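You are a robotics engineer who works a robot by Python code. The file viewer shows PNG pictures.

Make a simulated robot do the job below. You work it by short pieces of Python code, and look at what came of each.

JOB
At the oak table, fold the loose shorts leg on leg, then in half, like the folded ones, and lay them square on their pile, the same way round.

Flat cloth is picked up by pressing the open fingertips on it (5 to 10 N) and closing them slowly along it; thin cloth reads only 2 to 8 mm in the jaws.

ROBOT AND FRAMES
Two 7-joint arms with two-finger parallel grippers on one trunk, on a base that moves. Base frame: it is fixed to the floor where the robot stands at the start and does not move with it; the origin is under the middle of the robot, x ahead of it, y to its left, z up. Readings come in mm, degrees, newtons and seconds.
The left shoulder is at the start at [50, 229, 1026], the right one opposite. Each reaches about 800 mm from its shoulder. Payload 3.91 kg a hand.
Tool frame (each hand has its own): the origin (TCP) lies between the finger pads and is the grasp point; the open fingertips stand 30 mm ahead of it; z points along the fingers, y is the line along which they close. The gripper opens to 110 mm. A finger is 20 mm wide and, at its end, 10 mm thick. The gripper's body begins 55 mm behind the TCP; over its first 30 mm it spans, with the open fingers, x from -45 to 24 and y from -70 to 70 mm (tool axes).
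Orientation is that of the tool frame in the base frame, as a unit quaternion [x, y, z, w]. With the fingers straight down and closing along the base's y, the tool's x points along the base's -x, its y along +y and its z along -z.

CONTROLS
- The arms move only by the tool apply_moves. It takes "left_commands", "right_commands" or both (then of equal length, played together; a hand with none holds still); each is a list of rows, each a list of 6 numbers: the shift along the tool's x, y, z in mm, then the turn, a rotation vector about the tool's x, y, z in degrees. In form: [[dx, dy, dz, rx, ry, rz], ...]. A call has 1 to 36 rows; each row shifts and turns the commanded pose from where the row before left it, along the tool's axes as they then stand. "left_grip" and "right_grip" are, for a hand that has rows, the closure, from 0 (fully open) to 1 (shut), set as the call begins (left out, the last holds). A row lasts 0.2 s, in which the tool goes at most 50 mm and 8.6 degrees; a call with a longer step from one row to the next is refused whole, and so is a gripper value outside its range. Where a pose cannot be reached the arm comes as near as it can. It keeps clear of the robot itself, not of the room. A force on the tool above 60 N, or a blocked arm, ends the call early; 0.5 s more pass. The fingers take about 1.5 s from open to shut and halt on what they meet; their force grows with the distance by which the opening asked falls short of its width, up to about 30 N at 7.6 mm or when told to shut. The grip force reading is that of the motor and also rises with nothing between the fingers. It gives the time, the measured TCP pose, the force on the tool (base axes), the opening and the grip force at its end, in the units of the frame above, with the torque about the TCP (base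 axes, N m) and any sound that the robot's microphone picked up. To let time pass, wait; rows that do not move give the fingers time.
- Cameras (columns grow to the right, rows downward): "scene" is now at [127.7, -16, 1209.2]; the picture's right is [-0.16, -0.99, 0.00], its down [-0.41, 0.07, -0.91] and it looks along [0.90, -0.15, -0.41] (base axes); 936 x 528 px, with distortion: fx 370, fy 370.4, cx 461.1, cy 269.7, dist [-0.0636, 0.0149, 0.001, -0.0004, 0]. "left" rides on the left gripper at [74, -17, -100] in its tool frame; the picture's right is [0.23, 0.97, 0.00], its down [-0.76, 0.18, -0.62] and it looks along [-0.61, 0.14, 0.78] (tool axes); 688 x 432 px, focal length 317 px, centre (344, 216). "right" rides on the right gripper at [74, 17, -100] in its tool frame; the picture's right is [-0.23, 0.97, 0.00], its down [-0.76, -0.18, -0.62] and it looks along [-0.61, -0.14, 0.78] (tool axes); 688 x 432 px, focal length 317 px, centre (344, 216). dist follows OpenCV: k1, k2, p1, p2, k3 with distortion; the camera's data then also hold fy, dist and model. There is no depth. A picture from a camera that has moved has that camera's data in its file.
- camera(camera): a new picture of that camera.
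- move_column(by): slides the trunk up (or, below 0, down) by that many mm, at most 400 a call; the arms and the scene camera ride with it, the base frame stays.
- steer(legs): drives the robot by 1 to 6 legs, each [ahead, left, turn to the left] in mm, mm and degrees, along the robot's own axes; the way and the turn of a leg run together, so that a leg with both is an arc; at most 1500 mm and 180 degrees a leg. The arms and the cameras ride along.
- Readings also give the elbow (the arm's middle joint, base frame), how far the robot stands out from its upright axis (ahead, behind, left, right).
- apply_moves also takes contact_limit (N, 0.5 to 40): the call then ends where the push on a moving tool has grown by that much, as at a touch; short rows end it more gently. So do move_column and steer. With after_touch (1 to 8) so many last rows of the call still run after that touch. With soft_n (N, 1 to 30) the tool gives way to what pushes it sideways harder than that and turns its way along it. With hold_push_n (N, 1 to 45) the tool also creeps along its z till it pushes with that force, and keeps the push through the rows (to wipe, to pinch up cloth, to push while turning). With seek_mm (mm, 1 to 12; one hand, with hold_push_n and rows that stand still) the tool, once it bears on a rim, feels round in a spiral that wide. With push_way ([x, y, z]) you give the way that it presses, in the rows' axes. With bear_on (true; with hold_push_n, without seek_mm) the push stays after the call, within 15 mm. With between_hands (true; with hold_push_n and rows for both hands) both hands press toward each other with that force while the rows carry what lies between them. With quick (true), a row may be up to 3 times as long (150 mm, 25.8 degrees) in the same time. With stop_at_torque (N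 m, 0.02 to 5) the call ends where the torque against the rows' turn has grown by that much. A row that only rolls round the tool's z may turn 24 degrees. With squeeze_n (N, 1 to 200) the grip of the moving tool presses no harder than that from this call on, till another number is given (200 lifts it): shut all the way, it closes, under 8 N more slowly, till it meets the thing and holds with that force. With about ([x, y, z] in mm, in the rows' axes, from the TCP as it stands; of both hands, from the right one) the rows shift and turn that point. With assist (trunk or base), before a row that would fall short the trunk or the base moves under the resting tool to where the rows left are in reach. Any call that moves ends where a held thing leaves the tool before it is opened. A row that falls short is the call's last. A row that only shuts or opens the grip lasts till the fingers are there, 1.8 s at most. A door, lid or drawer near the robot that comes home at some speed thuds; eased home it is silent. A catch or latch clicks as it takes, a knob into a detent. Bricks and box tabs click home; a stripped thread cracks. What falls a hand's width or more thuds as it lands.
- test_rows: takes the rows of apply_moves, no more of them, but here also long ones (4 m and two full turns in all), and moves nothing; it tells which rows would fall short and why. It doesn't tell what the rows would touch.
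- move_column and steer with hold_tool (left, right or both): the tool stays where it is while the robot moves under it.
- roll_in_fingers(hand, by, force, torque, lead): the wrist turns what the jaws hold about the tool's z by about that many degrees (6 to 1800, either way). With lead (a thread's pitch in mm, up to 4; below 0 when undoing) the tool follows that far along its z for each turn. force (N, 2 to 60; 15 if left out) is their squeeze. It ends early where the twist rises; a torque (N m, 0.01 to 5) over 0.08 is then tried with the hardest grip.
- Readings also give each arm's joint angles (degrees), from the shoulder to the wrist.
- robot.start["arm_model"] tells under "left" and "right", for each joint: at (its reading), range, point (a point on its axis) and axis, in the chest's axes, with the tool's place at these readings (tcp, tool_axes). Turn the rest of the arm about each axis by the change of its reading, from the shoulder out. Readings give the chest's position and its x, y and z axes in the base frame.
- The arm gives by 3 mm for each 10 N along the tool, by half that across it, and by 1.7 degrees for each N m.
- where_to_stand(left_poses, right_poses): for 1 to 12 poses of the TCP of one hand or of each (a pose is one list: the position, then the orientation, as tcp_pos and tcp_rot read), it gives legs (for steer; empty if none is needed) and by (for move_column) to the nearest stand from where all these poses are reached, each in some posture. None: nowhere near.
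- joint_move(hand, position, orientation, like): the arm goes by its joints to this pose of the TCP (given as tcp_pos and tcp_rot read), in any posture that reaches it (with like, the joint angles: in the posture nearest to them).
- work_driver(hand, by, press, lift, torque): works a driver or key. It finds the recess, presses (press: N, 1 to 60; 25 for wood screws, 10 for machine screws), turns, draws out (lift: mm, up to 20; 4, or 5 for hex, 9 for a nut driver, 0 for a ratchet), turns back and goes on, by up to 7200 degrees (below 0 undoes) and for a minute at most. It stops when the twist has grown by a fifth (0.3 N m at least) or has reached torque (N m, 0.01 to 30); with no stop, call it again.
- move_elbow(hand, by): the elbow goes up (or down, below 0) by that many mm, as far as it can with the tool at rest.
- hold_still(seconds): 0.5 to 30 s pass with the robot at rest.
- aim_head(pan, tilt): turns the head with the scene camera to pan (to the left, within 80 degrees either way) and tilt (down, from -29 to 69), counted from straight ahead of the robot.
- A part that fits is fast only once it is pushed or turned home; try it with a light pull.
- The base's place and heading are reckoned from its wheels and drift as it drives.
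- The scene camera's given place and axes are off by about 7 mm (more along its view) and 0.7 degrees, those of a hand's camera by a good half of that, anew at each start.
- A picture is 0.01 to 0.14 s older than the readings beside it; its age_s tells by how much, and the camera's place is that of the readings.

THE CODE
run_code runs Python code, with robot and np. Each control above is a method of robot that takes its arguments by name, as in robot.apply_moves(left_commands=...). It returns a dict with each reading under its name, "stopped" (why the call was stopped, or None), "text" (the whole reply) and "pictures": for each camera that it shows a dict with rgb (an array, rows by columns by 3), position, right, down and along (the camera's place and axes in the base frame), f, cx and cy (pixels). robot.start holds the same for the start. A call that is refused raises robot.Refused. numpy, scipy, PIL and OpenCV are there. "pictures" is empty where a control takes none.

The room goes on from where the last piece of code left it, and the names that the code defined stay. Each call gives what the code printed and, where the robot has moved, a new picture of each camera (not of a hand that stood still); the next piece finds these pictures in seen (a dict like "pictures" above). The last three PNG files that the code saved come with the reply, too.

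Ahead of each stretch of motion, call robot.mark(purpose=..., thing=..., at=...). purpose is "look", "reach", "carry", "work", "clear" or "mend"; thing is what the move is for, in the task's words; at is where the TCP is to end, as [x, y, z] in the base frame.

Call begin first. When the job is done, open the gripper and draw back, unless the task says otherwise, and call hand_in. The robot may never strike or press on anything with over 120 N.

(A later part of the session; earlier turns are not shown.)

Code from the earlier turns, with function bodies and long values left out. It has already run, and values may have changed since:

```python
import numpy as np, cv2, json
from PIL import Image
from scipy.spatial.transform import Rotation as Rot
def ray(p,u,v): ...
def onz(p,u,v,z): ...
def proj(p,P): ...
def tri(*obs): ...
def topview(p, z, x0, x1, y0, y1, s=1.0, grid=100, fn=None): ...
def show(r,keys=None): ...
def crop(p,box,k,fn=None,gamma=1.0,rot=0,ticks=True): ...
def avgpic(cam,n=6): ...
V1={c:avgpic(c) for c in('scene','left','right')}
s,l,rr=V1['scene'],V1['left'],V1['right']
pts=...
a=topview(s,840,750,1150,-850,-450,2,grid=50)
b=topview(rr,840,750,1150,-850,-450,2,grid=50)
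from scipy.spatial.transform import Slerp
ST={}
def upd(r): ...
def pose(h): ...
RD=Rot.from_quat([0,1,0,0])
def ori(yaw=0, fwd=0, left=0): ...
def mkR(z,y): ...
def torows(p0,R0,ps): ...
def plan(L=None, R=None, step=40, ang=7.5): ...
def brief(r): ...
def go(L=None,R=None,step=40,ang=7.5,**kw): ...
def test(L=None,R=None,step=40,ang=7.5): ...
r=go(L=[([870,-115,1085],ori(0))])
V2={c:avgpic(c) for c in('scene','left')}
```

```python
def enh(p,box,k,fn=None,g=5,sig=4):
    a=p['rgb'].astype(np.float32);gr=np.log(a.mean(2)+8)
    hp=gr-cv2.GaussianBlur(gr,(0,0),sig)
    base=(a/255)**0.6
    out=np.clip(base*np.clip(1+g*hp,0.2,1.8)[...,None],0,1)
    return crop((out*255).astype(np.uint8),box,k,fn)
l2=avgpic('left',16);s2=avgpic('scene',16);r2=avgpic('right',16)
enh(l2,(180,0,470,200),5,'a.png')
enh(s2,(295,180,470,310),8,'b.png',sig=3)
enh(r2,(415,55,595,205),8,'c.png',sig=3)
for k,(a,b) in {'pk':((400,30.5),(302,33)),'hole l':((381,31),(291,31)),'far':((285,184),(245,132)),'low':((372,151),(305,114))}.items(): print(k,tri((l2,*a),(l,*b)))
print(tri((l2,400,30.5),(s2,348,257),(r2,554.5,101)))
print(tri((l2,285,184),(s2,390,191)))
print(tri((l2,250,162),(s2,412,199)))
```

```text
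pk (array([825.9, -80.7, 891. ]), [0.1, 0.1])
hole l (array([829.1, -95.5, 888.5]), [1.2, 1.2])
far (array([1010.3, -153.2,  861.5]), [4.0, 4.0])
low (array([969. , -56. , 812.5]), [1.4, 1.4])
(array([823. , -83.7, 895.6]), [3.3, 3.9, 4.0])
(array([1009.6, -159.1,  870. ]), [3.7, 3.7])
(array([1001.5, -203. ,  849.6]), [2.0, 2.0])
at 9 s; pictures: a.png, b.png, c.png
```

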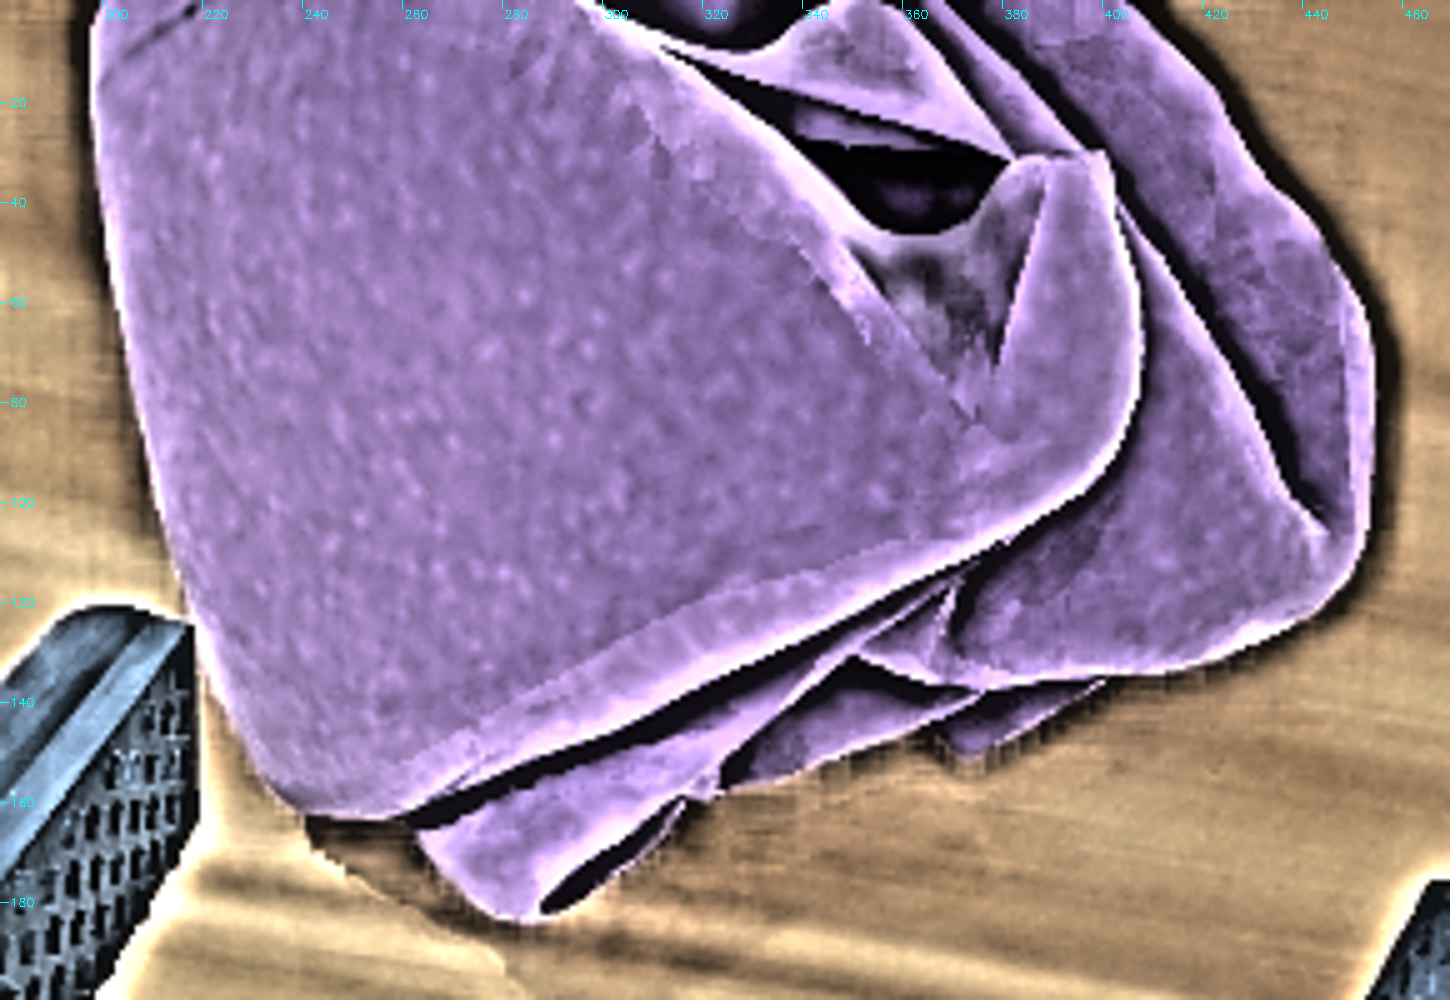

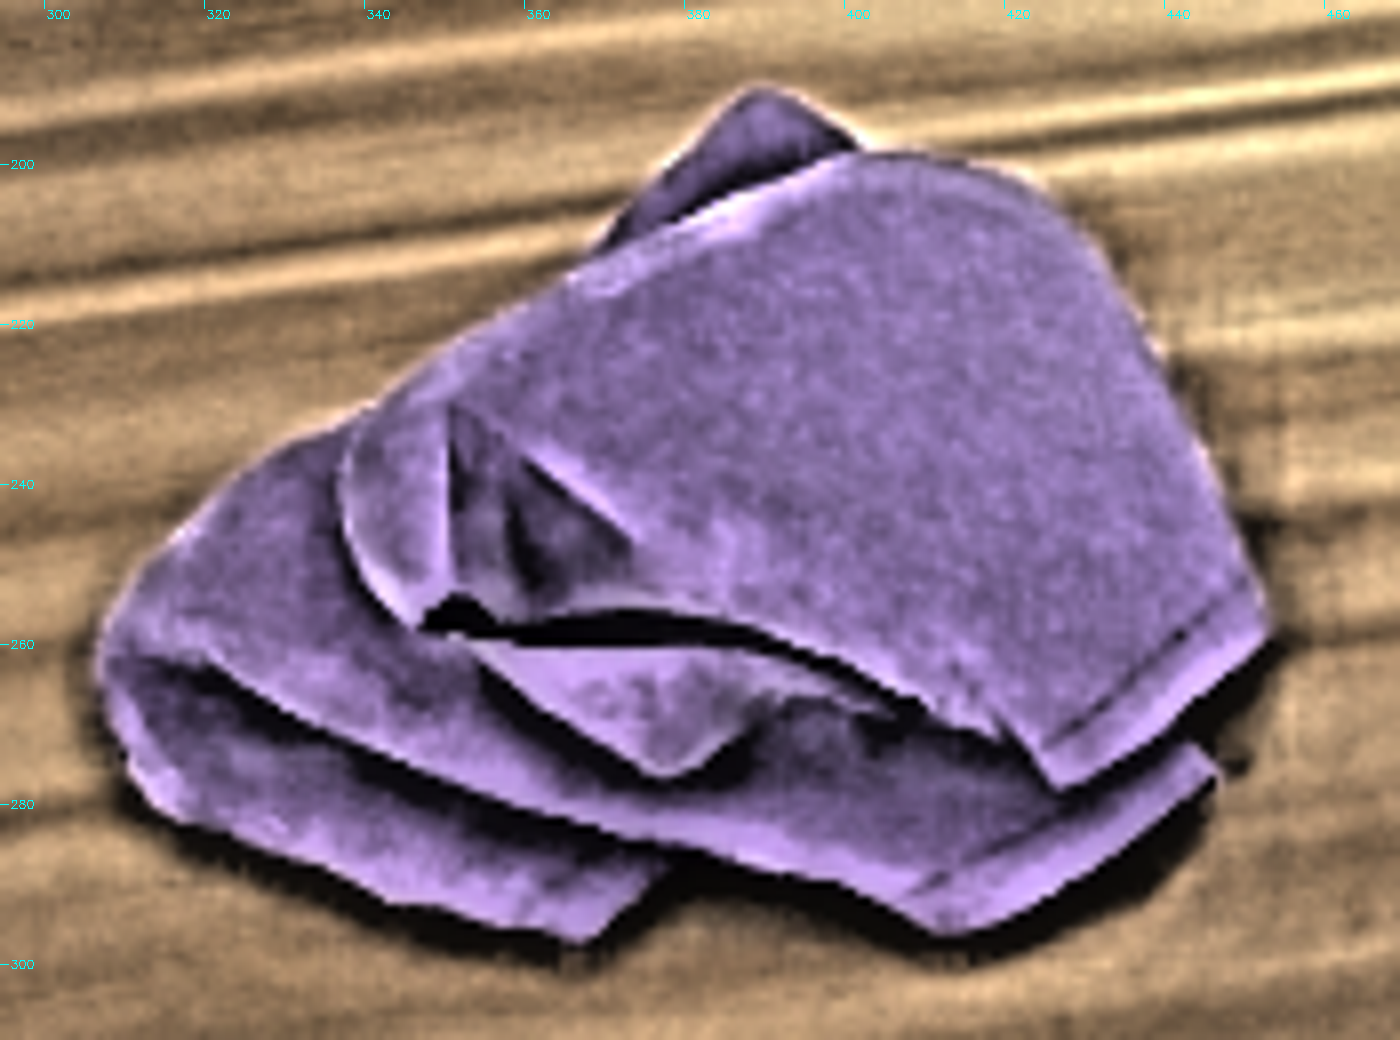

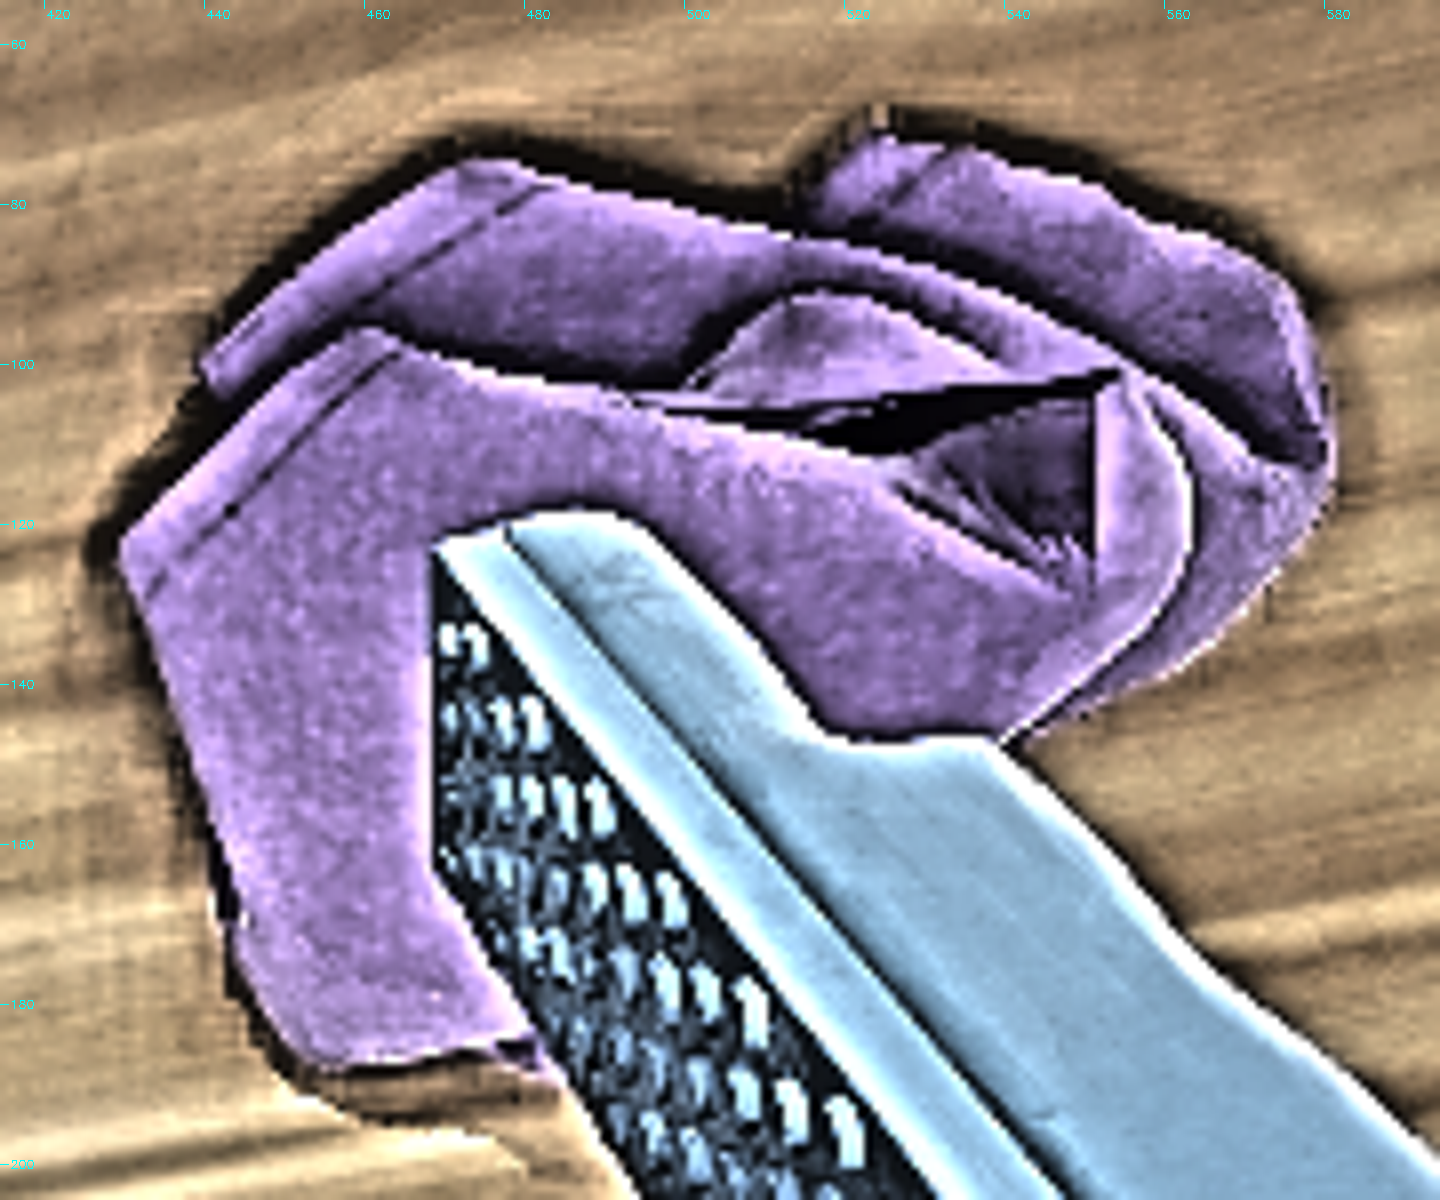

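```python
a=crop(l2,(335,115,425,170),10,gamma=0.55);b=crop(l,(270,85,340,128),12.8,gamma=0.55)
h=min(a.shape[0],b.shape[0]);Image.fromarray(np.hstack([a[:h],b[:h]])).save('a.png')
a=topview(l2,810,760,1060,-300,50,2.5,grid=50);b=topview(l,810,760,1060,-300,50,2.5,grid=50)
Image.fromarray((255*(np.hstack([a,b])/255)**0.7).astype(np.uint8)).save('b.png')
```

```text
at 9 s; pictures: a.png, b.png
```

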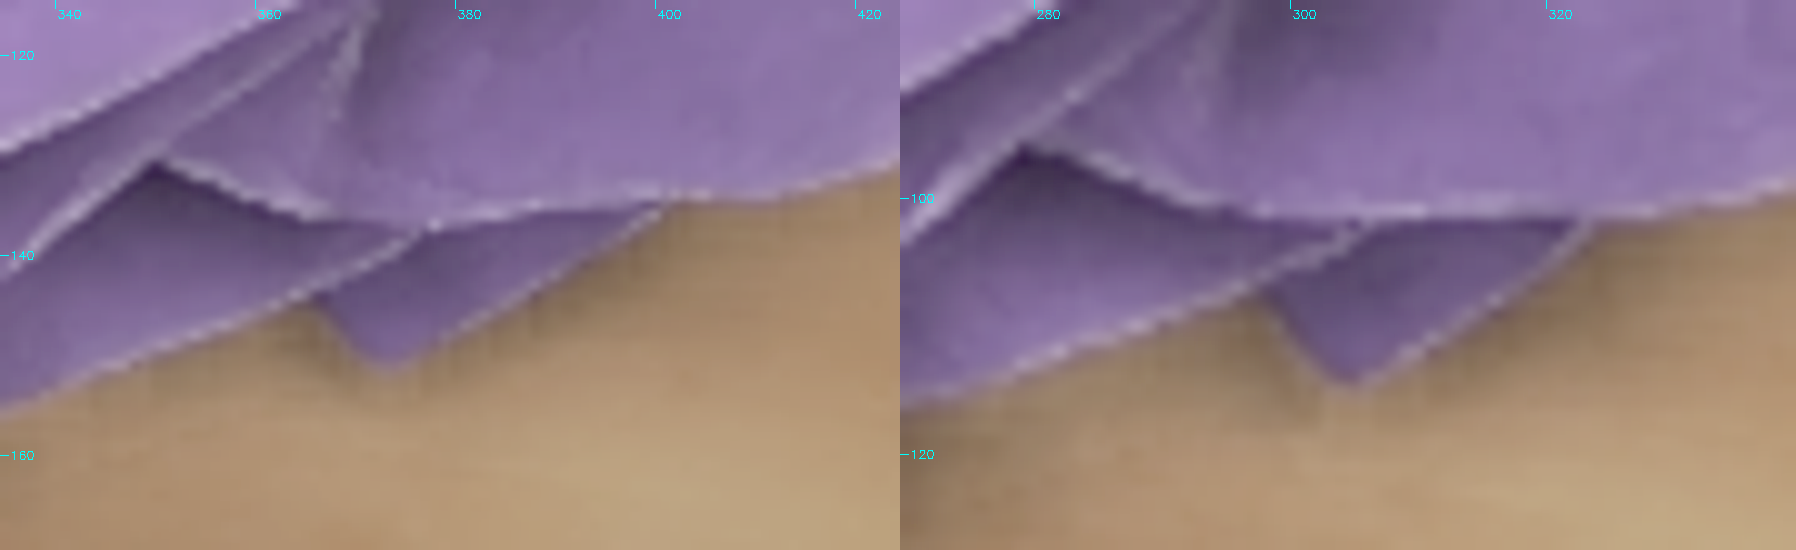

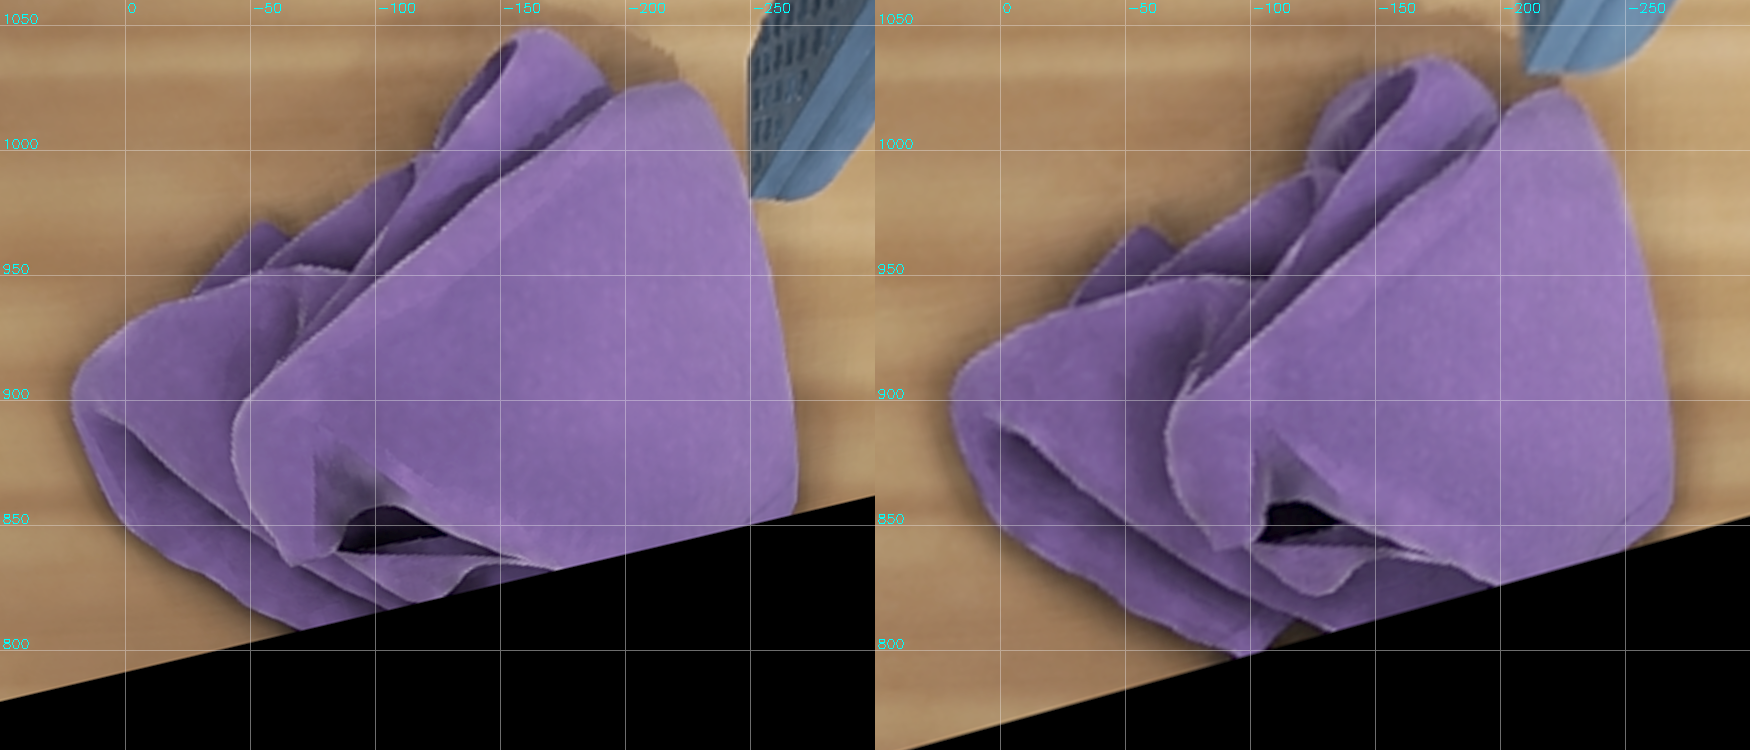

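```python
robot.mark(purpose='reach',thing='loose shorts',at=[842,-82,895])
r=go(L=[([842,-82,965],ori(0))],left_grip=0.4)
l3=avgpic('left')
crop(l3,(150,0,560,270),3.5,'a.png',gamma=0.7);
print(proj(l3,[[825,-83,893],[842,-82,865]]))
```

```text
t 9.9 stopped: None
  left [841.7, -80.9, 964.7] z [ 0.01  0.   -1.  ] y [-0.  1.  0.] F [-0.7, 0.2, -0.3] gap 65.5 0.0 J [102, 13, -126, 70, -66, 64, -134] elb [637.0, 102.0, 1277.9]
  right [659.8, -398.6, 1310.1] z [-0.  0. -1.] y [-0.04  1.    0.  ] F [-0.2, 0.1, -0.1] gap 109.9 0.0 J [154, 45, -119, 103, -45, 101, -129] elb [474.9, -623.8, 1428.0]
  chest [297.0, -194.8, 1225.6] [301.2, -195.2, 2.2]
[[347.2650623  102.97899166]
 [342.15491837 113.90898167]]
at 10 s; pictures: scene, left, a.png
```

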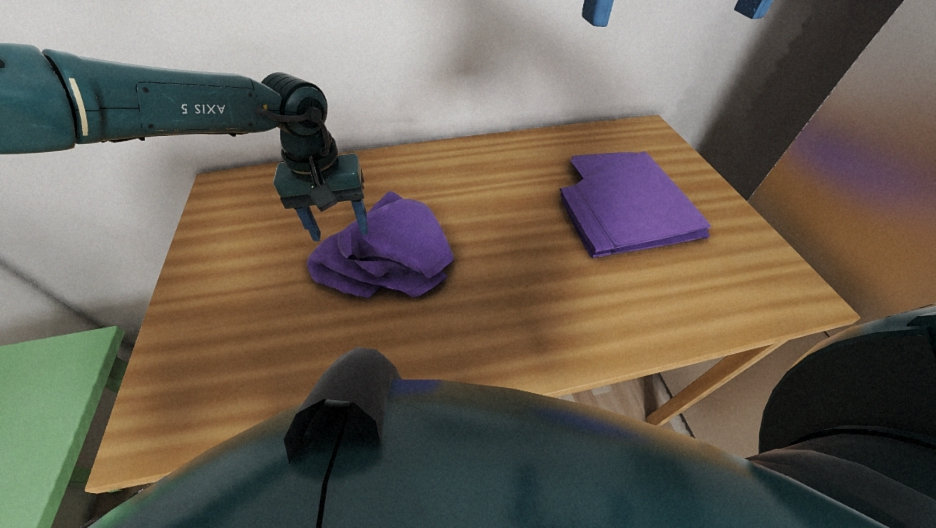

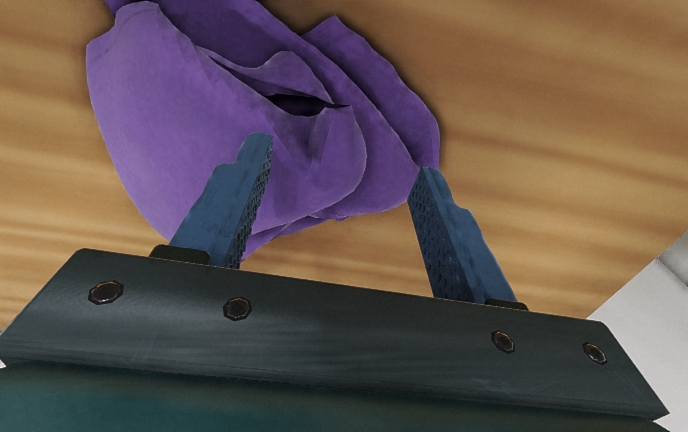

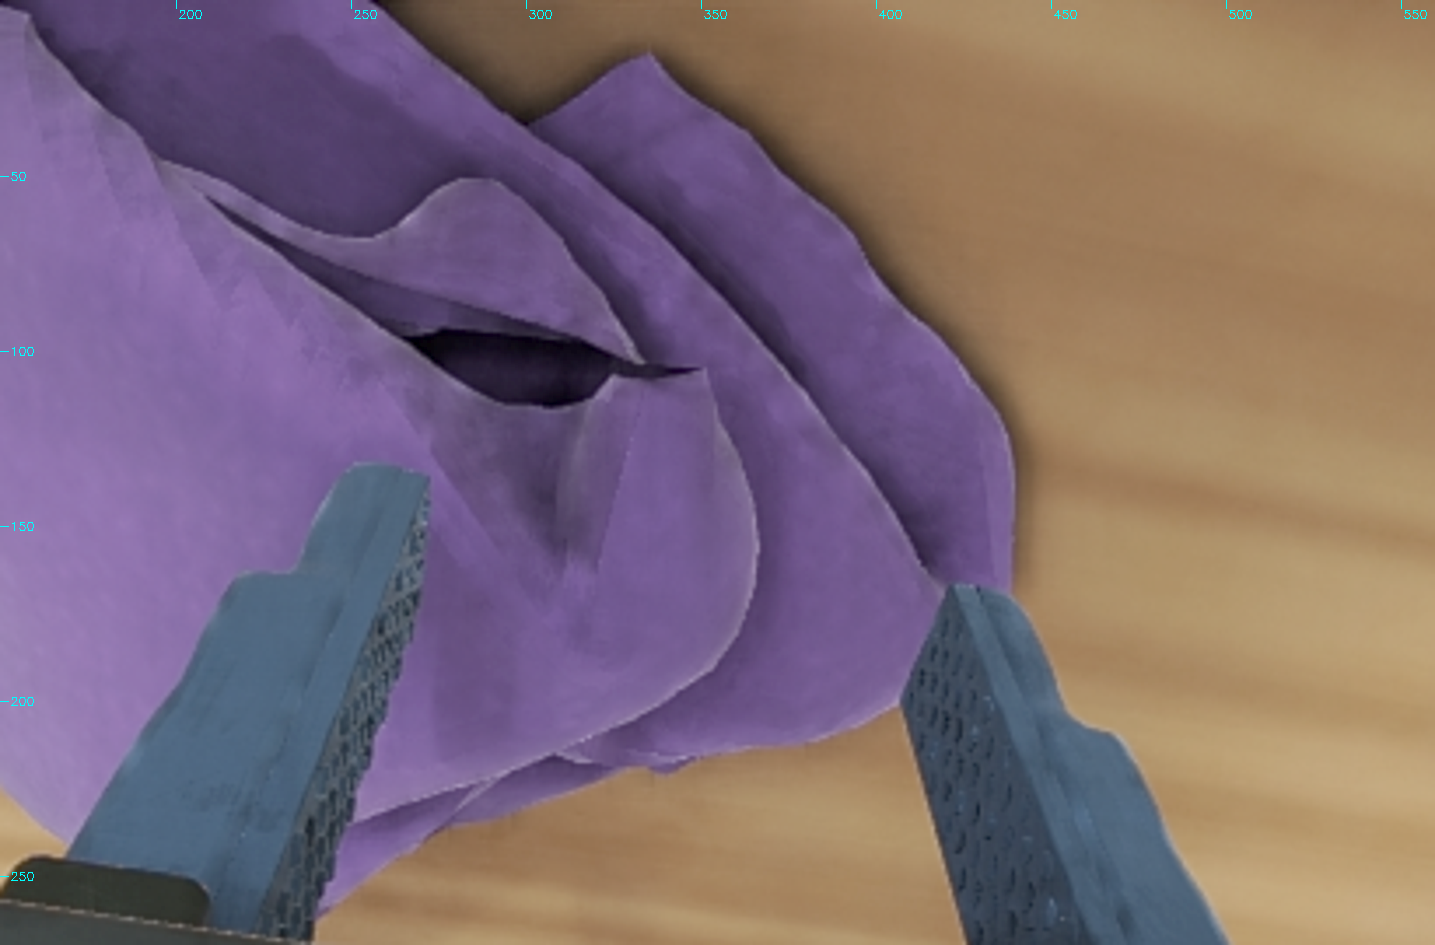

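```python
r=go(L=[([842,-82,892],ori(0))],step=25)
r=upd(robot.apply_moves(left_commands=[[0]*6],left_grip=1.0));brief(r)
test(L=[([842,-82,1100],ori(0)),([790,-110,1380],ori(0,40))])
```

```text
t 10.9 stopped: None
  left [842.5, -82.4, 892.8] z [ 0. -0. -1.] y [ 0.  1. -0.] F [0.3, 0.3, 0.4] gap 65.5 0.1 J [92, 11, -125, 64, -72, 60, -135] elb [642.9, 93.0, 1224.9]
  right [660.1, -398.1, 1310.9] z [-0.  0. -1.] y [-0.04  1.    0.  ] F [0.3, 0.4, 0.3] gap 109.9 0.1 J [154, 45, -119, 103, -45, 101, -129] elb [475.3, -624.1, 1430.0]
  chest [297.2, -194.9, 1226.7] [301.3, -195.2, 2.2]
t 16.0 stopped: None
  left [842.3, -82.7, 892.9] z [ 0. -0. -1.] y [ 0.  1. -0.] F [0.0, -0.2, 0.0] gap 6.6 13.1 J [92, 11, -125, 65, -72, 60, -135] elb [642.9, 93.0, 1224.9]
  right [659.9, -398.4, 1310.0] z [-0.  0. -1.] y [-0.04  1.    0.  ] F [-0.1, 0.2, -0.2] gap 109.9 0.2 J [154, 45, -119, 103, -45, 101, -129] elb [474.9, -624.0, 1428.0]
  chest [297.0, -194.7, 1224.9] [301.2, -195.2, 2.2]
every row is in reach
at 16 s; pictures: scene, left
```

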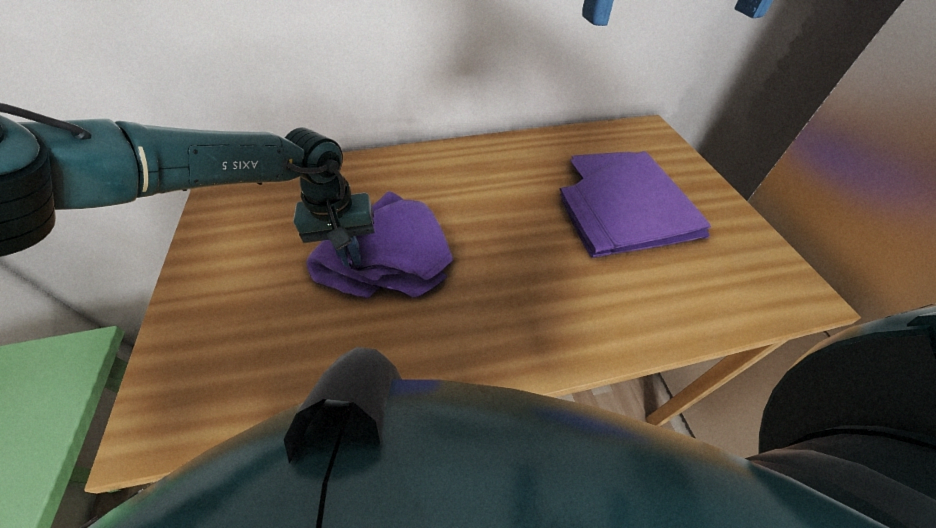

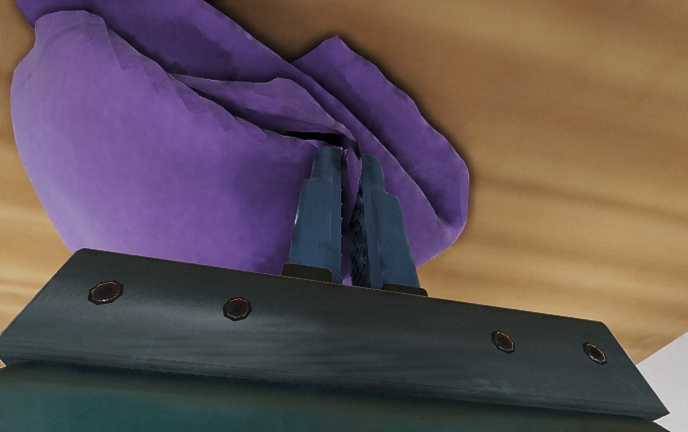

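```python
robot.mark(purpose='work',thing='loose shorts',at=[790,-110,1380])
r=go(L=[([842,-82,1100],ori(0)),([790,-110,1380],ori(0,40))],step=35)
r=upd(robot.aim_head(pan=0,tilt=30))
s=avgpic('scene')
crop(s,(200,0,640,528),2,'a.png',gamma=0.7);
```

```text
t 19.5 stopped: None
  left [791.9, -110.9, 1380.6] z [ 0.64  0.   -0.77] y [0. 1. 0.] F [-0.1, -0.2, -2.6] gap 6.3 12.7 J [145, 21, -108, 86, -74, 78, -120] elb [507.8, 134.2, 1465.8]
  right [660.2, -398.3, 1309.9] z [-0.  0. -1.] y [-0.04  1.    0.  ] F [0.2, 0.3, -0.5] gap 109.9 0.1 J [154, 45, -119, 103, -45, 101, -129] elb [474.9, -624.0, 1428.0]
  chest [297.3, -194.7, 1225.1] [301.2, -195.2, 2.2]
at 21 s; pictures: scene, left, a.png
```

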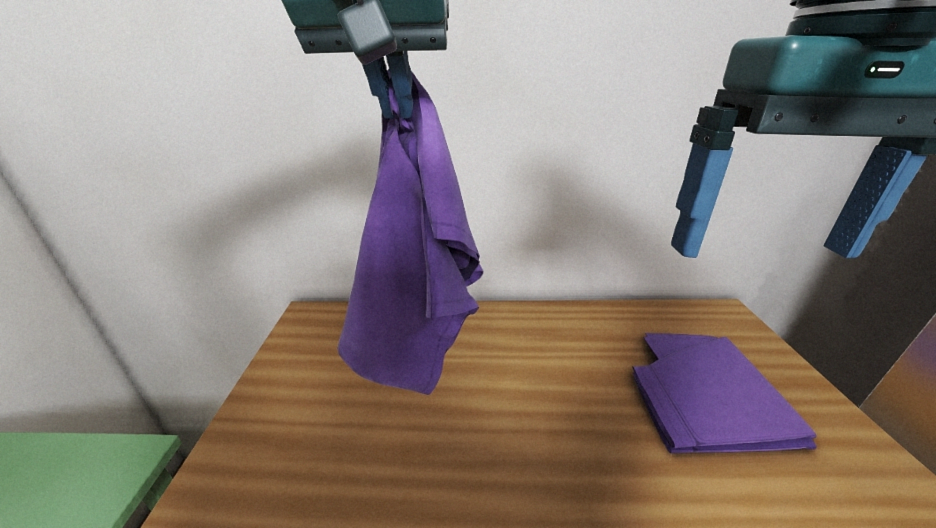

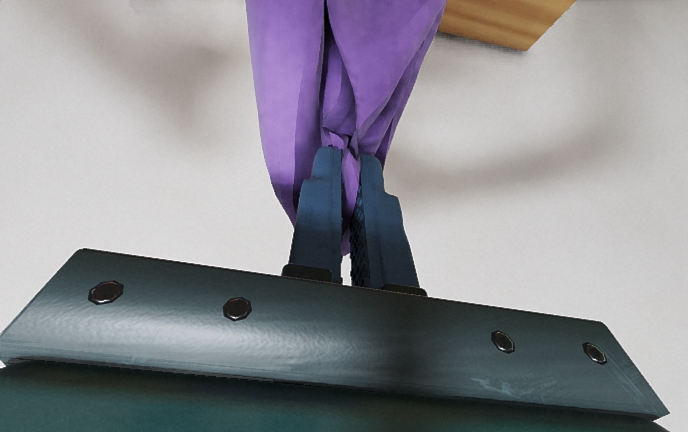

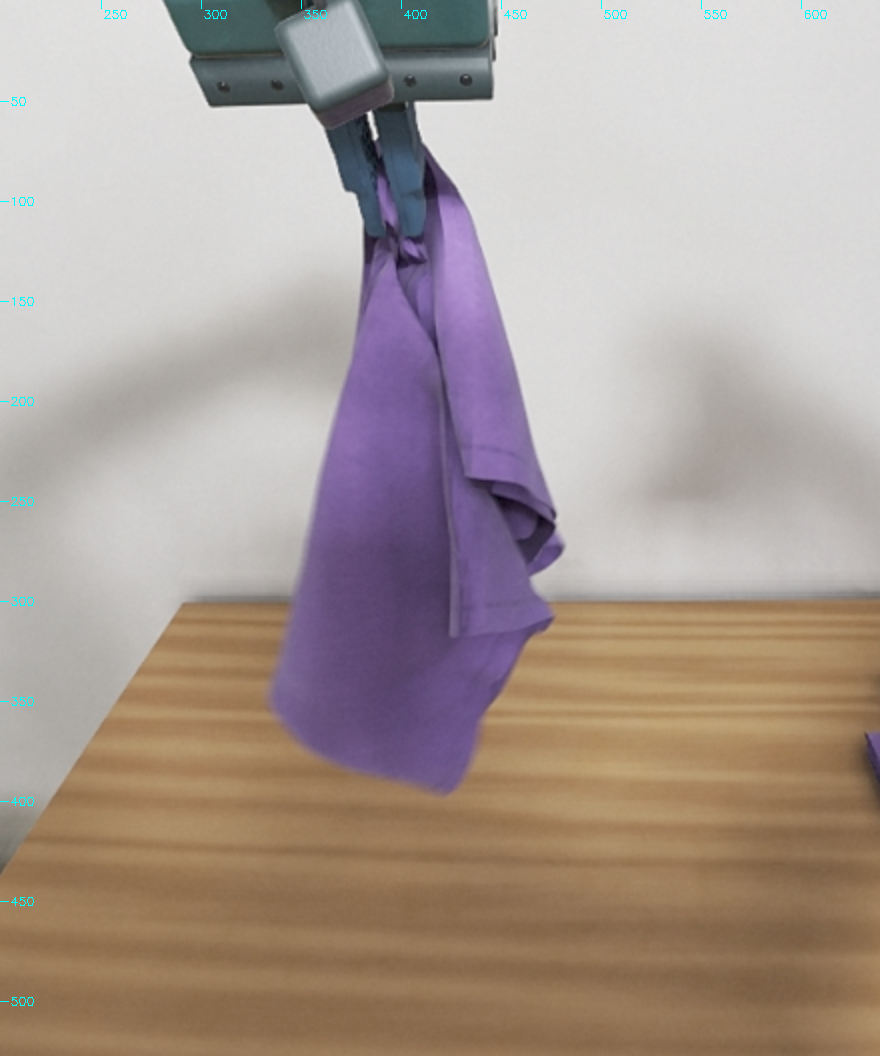

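```python
r=upd(robot.hold_still(seconds=1.0));brief(r)
s=avgpic('scene',8);rr=avgpic('right',4)
a=crop(s,(320,60,500,410),3.2,gamma=0.6);b=enh(s,(320,60,500,410),3.2,g=4,sig=3)
Image.fromarray(np.hstack([a,b])).save('a.png')
Image.fromarray(rr['rgb']).save('b.png')
```

```text
t 25.1 stopped: None
  left [791.5, -110.7, 1379.6] z [ 0.64  0.   -0.77] y [0. 1. 0.] F [-0.4, 0.3, -3.0] gap 6.3 12.2 J [145, 21, -108, 87, -74, 78, -120] elb [508.0, 135.1, 1466.0]
  right [660.1, -398.3, 1309.9] z [-0.  0. -1.] y [-0.04  1.    0.  ] F [-0.2, 0.1, -0.3] gap 109.9 0.1 J [154, 45, -119, 103, -45, 101, -129] elb [474.9, -624.0, 1428.0]
  chest [297.2, -194.7, 1225.1] [301.2, -195.2, 2.2]
at 25 s; pictures: scene, a.png, b.png
```

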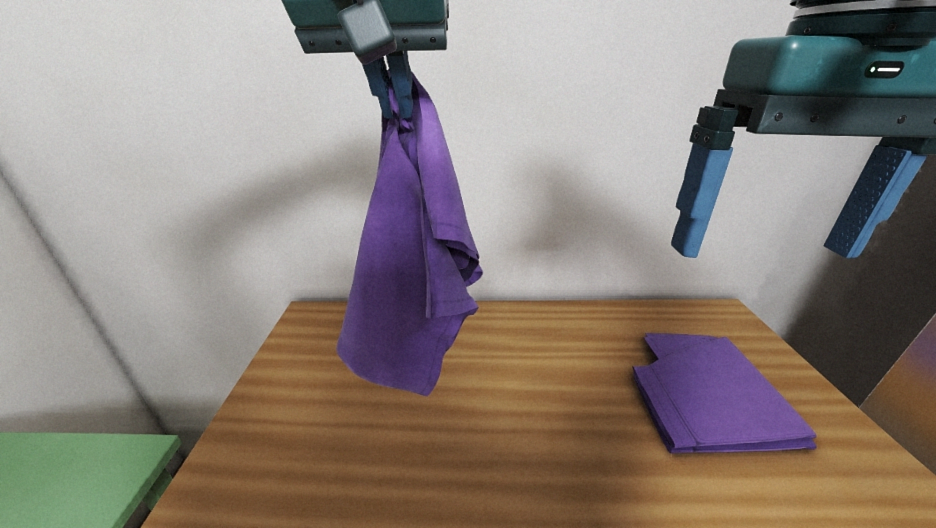

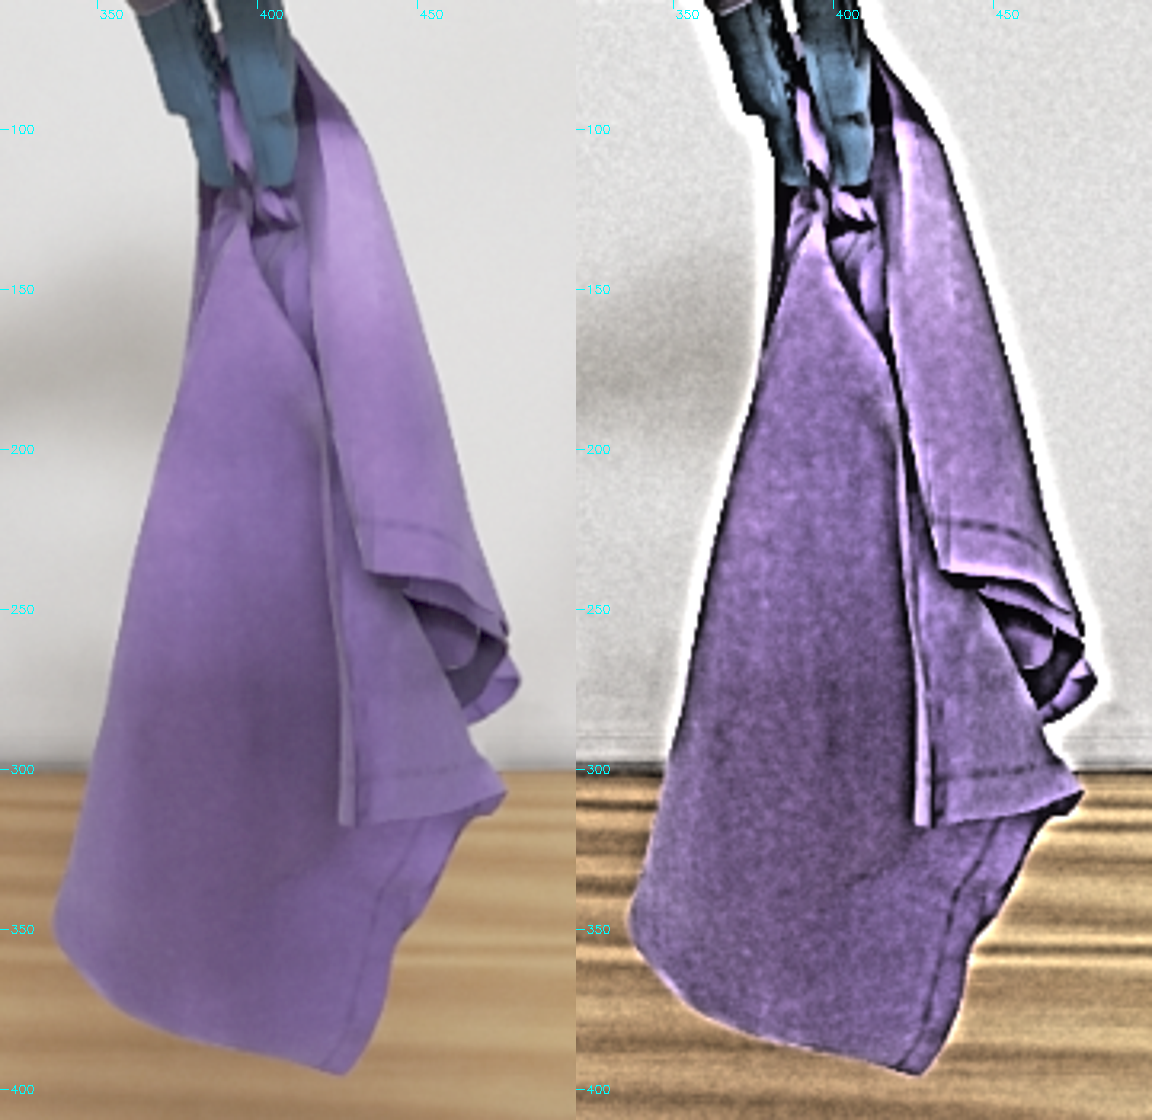

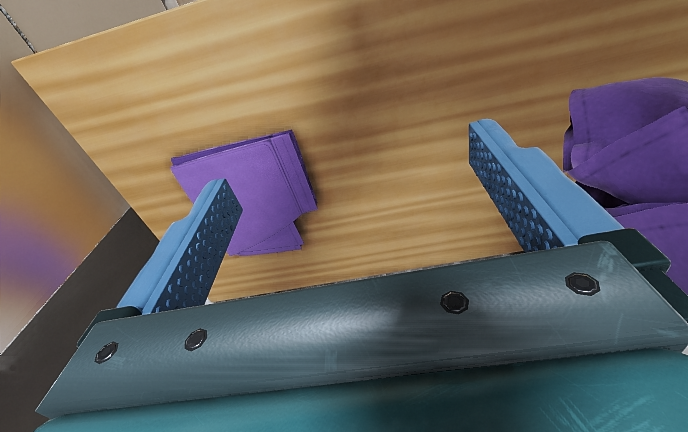

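```python
Rz=lambda a:Rot.from_euler('z',a,degrees=True)
for yaw,lean in((-90,40),(-120,35),(-140,25)):
    print(yaw,lean);test(L=[([790,-110,1380],Rz(yaw/2)*ori(0,40)),([790,-110,1380],Rz(yaw)*ori(0,lean))])
Rr=mkR([0.35,0.9,-0.25],[-1,0.3,0])
print(Rr.as_matrix().round(2))
test(R=[([740,-400,1200],Rr)])
```

```text
-90 40
left hand would fall short: row 8, 9, 10, 11, 12 (row 8: joint 7 at its end (1 is at the shoulder); short by 0.0 mm and 7.0 degrees; another posture of the arm reaches the last pose; with assist the robot looks for a place from which the rows are in reach)
-120 35
left hand would fall short: row 8, 9, 10, 11, 12, 13, 14, 15, 16, 17 (row 8: joint 7 at its end (1 is at the shoulder); short by 0.0 mm and 7.0 degrees; another posture of the arm reaches the last pose; with assist the robot looks for a place from which the rows are in reach)
-140 25
left hand would fall short: row 8, 9, 10, 11, 12, 13, 14, 15, 16, 17, 18, 19, 20 (row 8: joint 7 at its end (1 is at the shoulder); short by 0.0 mm and 3.0 degrees; the last pose is in reach with the trunk moved by 50.0 mm; with assist the robot looks for a place from which the rows are in reach)
[[-0.07 -0.93  0.35]
 [-0.24  0.36  0.9 ]
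 [-0.97 -0.02 -0.25]]
right hand would fall short: row 10, 12, 13, 14 (row 10: joint 7 at its end (1 is at the shoulder); short by 9.0 mm and 7.0 degrees; another posture of the arm reaches the last pose; with assist the robot looks for a place from which the rows are in reach)
at 25 s; pictures: scene
```

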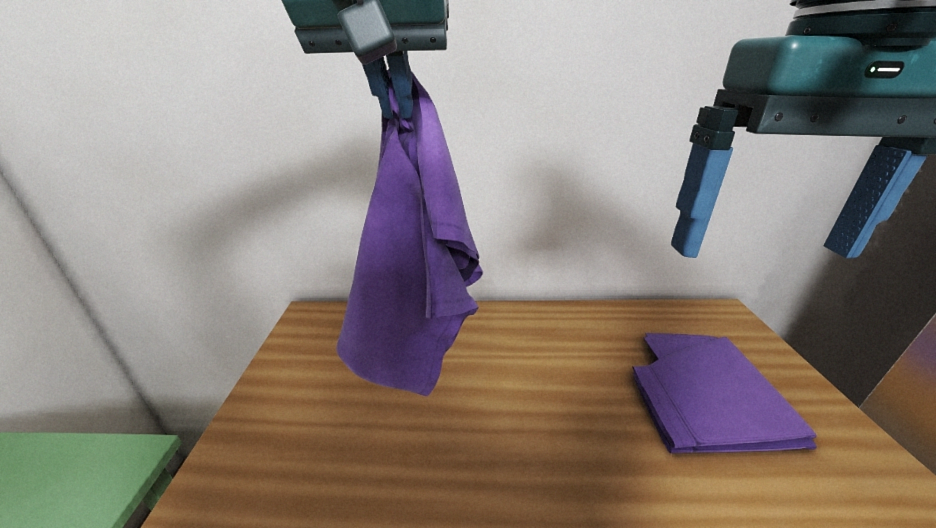

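```python
from scipy.optimize import least_squares
AM=robot.start['arm_model']
def fk(h,q,chest=None,head=None):
    m=AM[h];Rm=np.eye(3);t=np.zeros(3);pts=[]
    for i in range(7):
        a=np.array(m['axis'][i]);a=a/np.linalg.norm(a);p=np.array(m['point'][i])
        pts.append(Rm@p+t)
        Ri=Rot.from_rotvec(a*np.radians(q[i]-m['at'][i])).as_matrix()
        t=Rm@(p-Ri@p)+t;Rm=Rm@Ri
    c=np.array(ST['chest position'] if chest is None else chest,float);C=Rz(ST['robot x, y, heading'][2] if head is None else head).as_matrix()
    return C@(Rm@np.array(m['tcp'])+t)+c,Rot.from_matrix(C@Rm@np.array(m['tool_axes']).T),[C@p+c for p in pts]
def ik(h,p,R,q0=None,chest=None,head=None,w=0.02):
    q0=np.array(ST[h+'_joint angles'] if q0 is None else q0,float);rg=np.array(AM[h]['range'])
    def f(q):
        a,b,_=fk(h,q,chest,head);return np.r_[a-p,np.degrees((b*R.inv()).as_rotvec())*3,w*(q-q0)]
    s=least_squares(f,np.clip(q0,rg[:,0]+1.1,rg[:,1]-1.1),bounds=(rg[:,0]+1,rg[:,1]-1),max_nfev=60)
    e=f(s.x);return s.x.round(0),round(float(np.linalg.norm(e[:3])),1),round(float(np.linalg.norm(e[3:6])/3),1)
for h in('left','right'): print(fk(h,ST[h+'_joint angles'])[0],pose(h)[0])
W=[([790,-120,1380],ori(70,20)),([790,-130,1380],ori(140,15)),([790,-140,1380],ori(200,20))]
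test(L=W)
q=None
for p,R in W:
    q,e1,e2=ik('left',np.array(p),R,q);print(q,e1,e2)
```

```text
[ 791.85677257 -111.55423105 1379.61232689] [ 791.5 -110.7 1379.6]
[ 659.83083622 -399.24475865 1309.71800384] [ 660.1 -398.3 1309.9]
every row is in reach
[ 144.   11. -113.   66.  -53.   90.  -64.] 0.0 0.0
[ 147.    4. -124.   59.  -40.   91.   -1.] 0.0 0.0
[ 155.    0. -136.   63.  -29.   82.   56.] 0.0 0.0
at 25 s; pictures: scene
```

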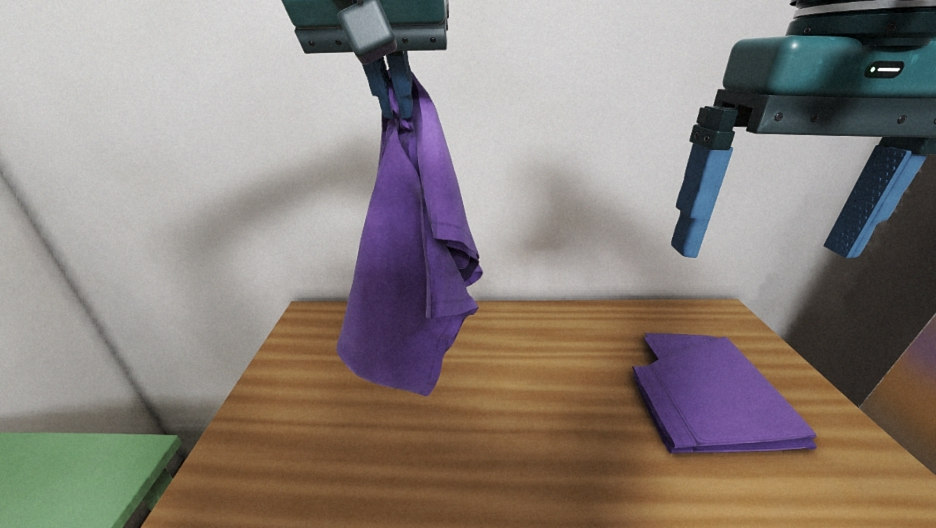

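```python
robot.mark(purpose='work',thing='loose shorts',at=[790,-140,1380])
r=go(L=[([790,-120,1380],ori(70,20)),([790,-130,1380],ori(140,15)),([790,-140,1380],ori(190,15))],ang=8.4)
r=upd(robot.hold_still(seconds=1.0))
s=avgpic('scene',8)
a=crop(s,(320,60,540,430),3,gamma=0.6);b=enh(s,(320,60,540,430),3,g=4,sig=3)
Image.fromarray(np.hstack([a,b])).save('a.png')
```

```text
t 30.5 stopped: None
  left [790.1, -140.2, 1380.6] z [ 0.26  0.   -0.97] y [ 0.17 -0.98  0.04] F [-0.5, 0.3, -2.9] gap 4.5 30.0 J [148, 2, -126, 57, -37, 91, 49] elb [514.0, 39.0, 1481.9]
  right [660.0, -398.3, 1309.9] z [-0.  0. -1.] y [-0.04  1.    0.  ] F [-0.2, 0.3, 0.0] gap 109.9 0.0 J [154, 45, -119, 103, -45, 101, -129] elb [474.9, -625.0, 1429.1]
  chest [297.0, -194.7, 1226.3] [301.2, -195.2, 2.2]
at 32 s; pictures: scene, left, a.png
```

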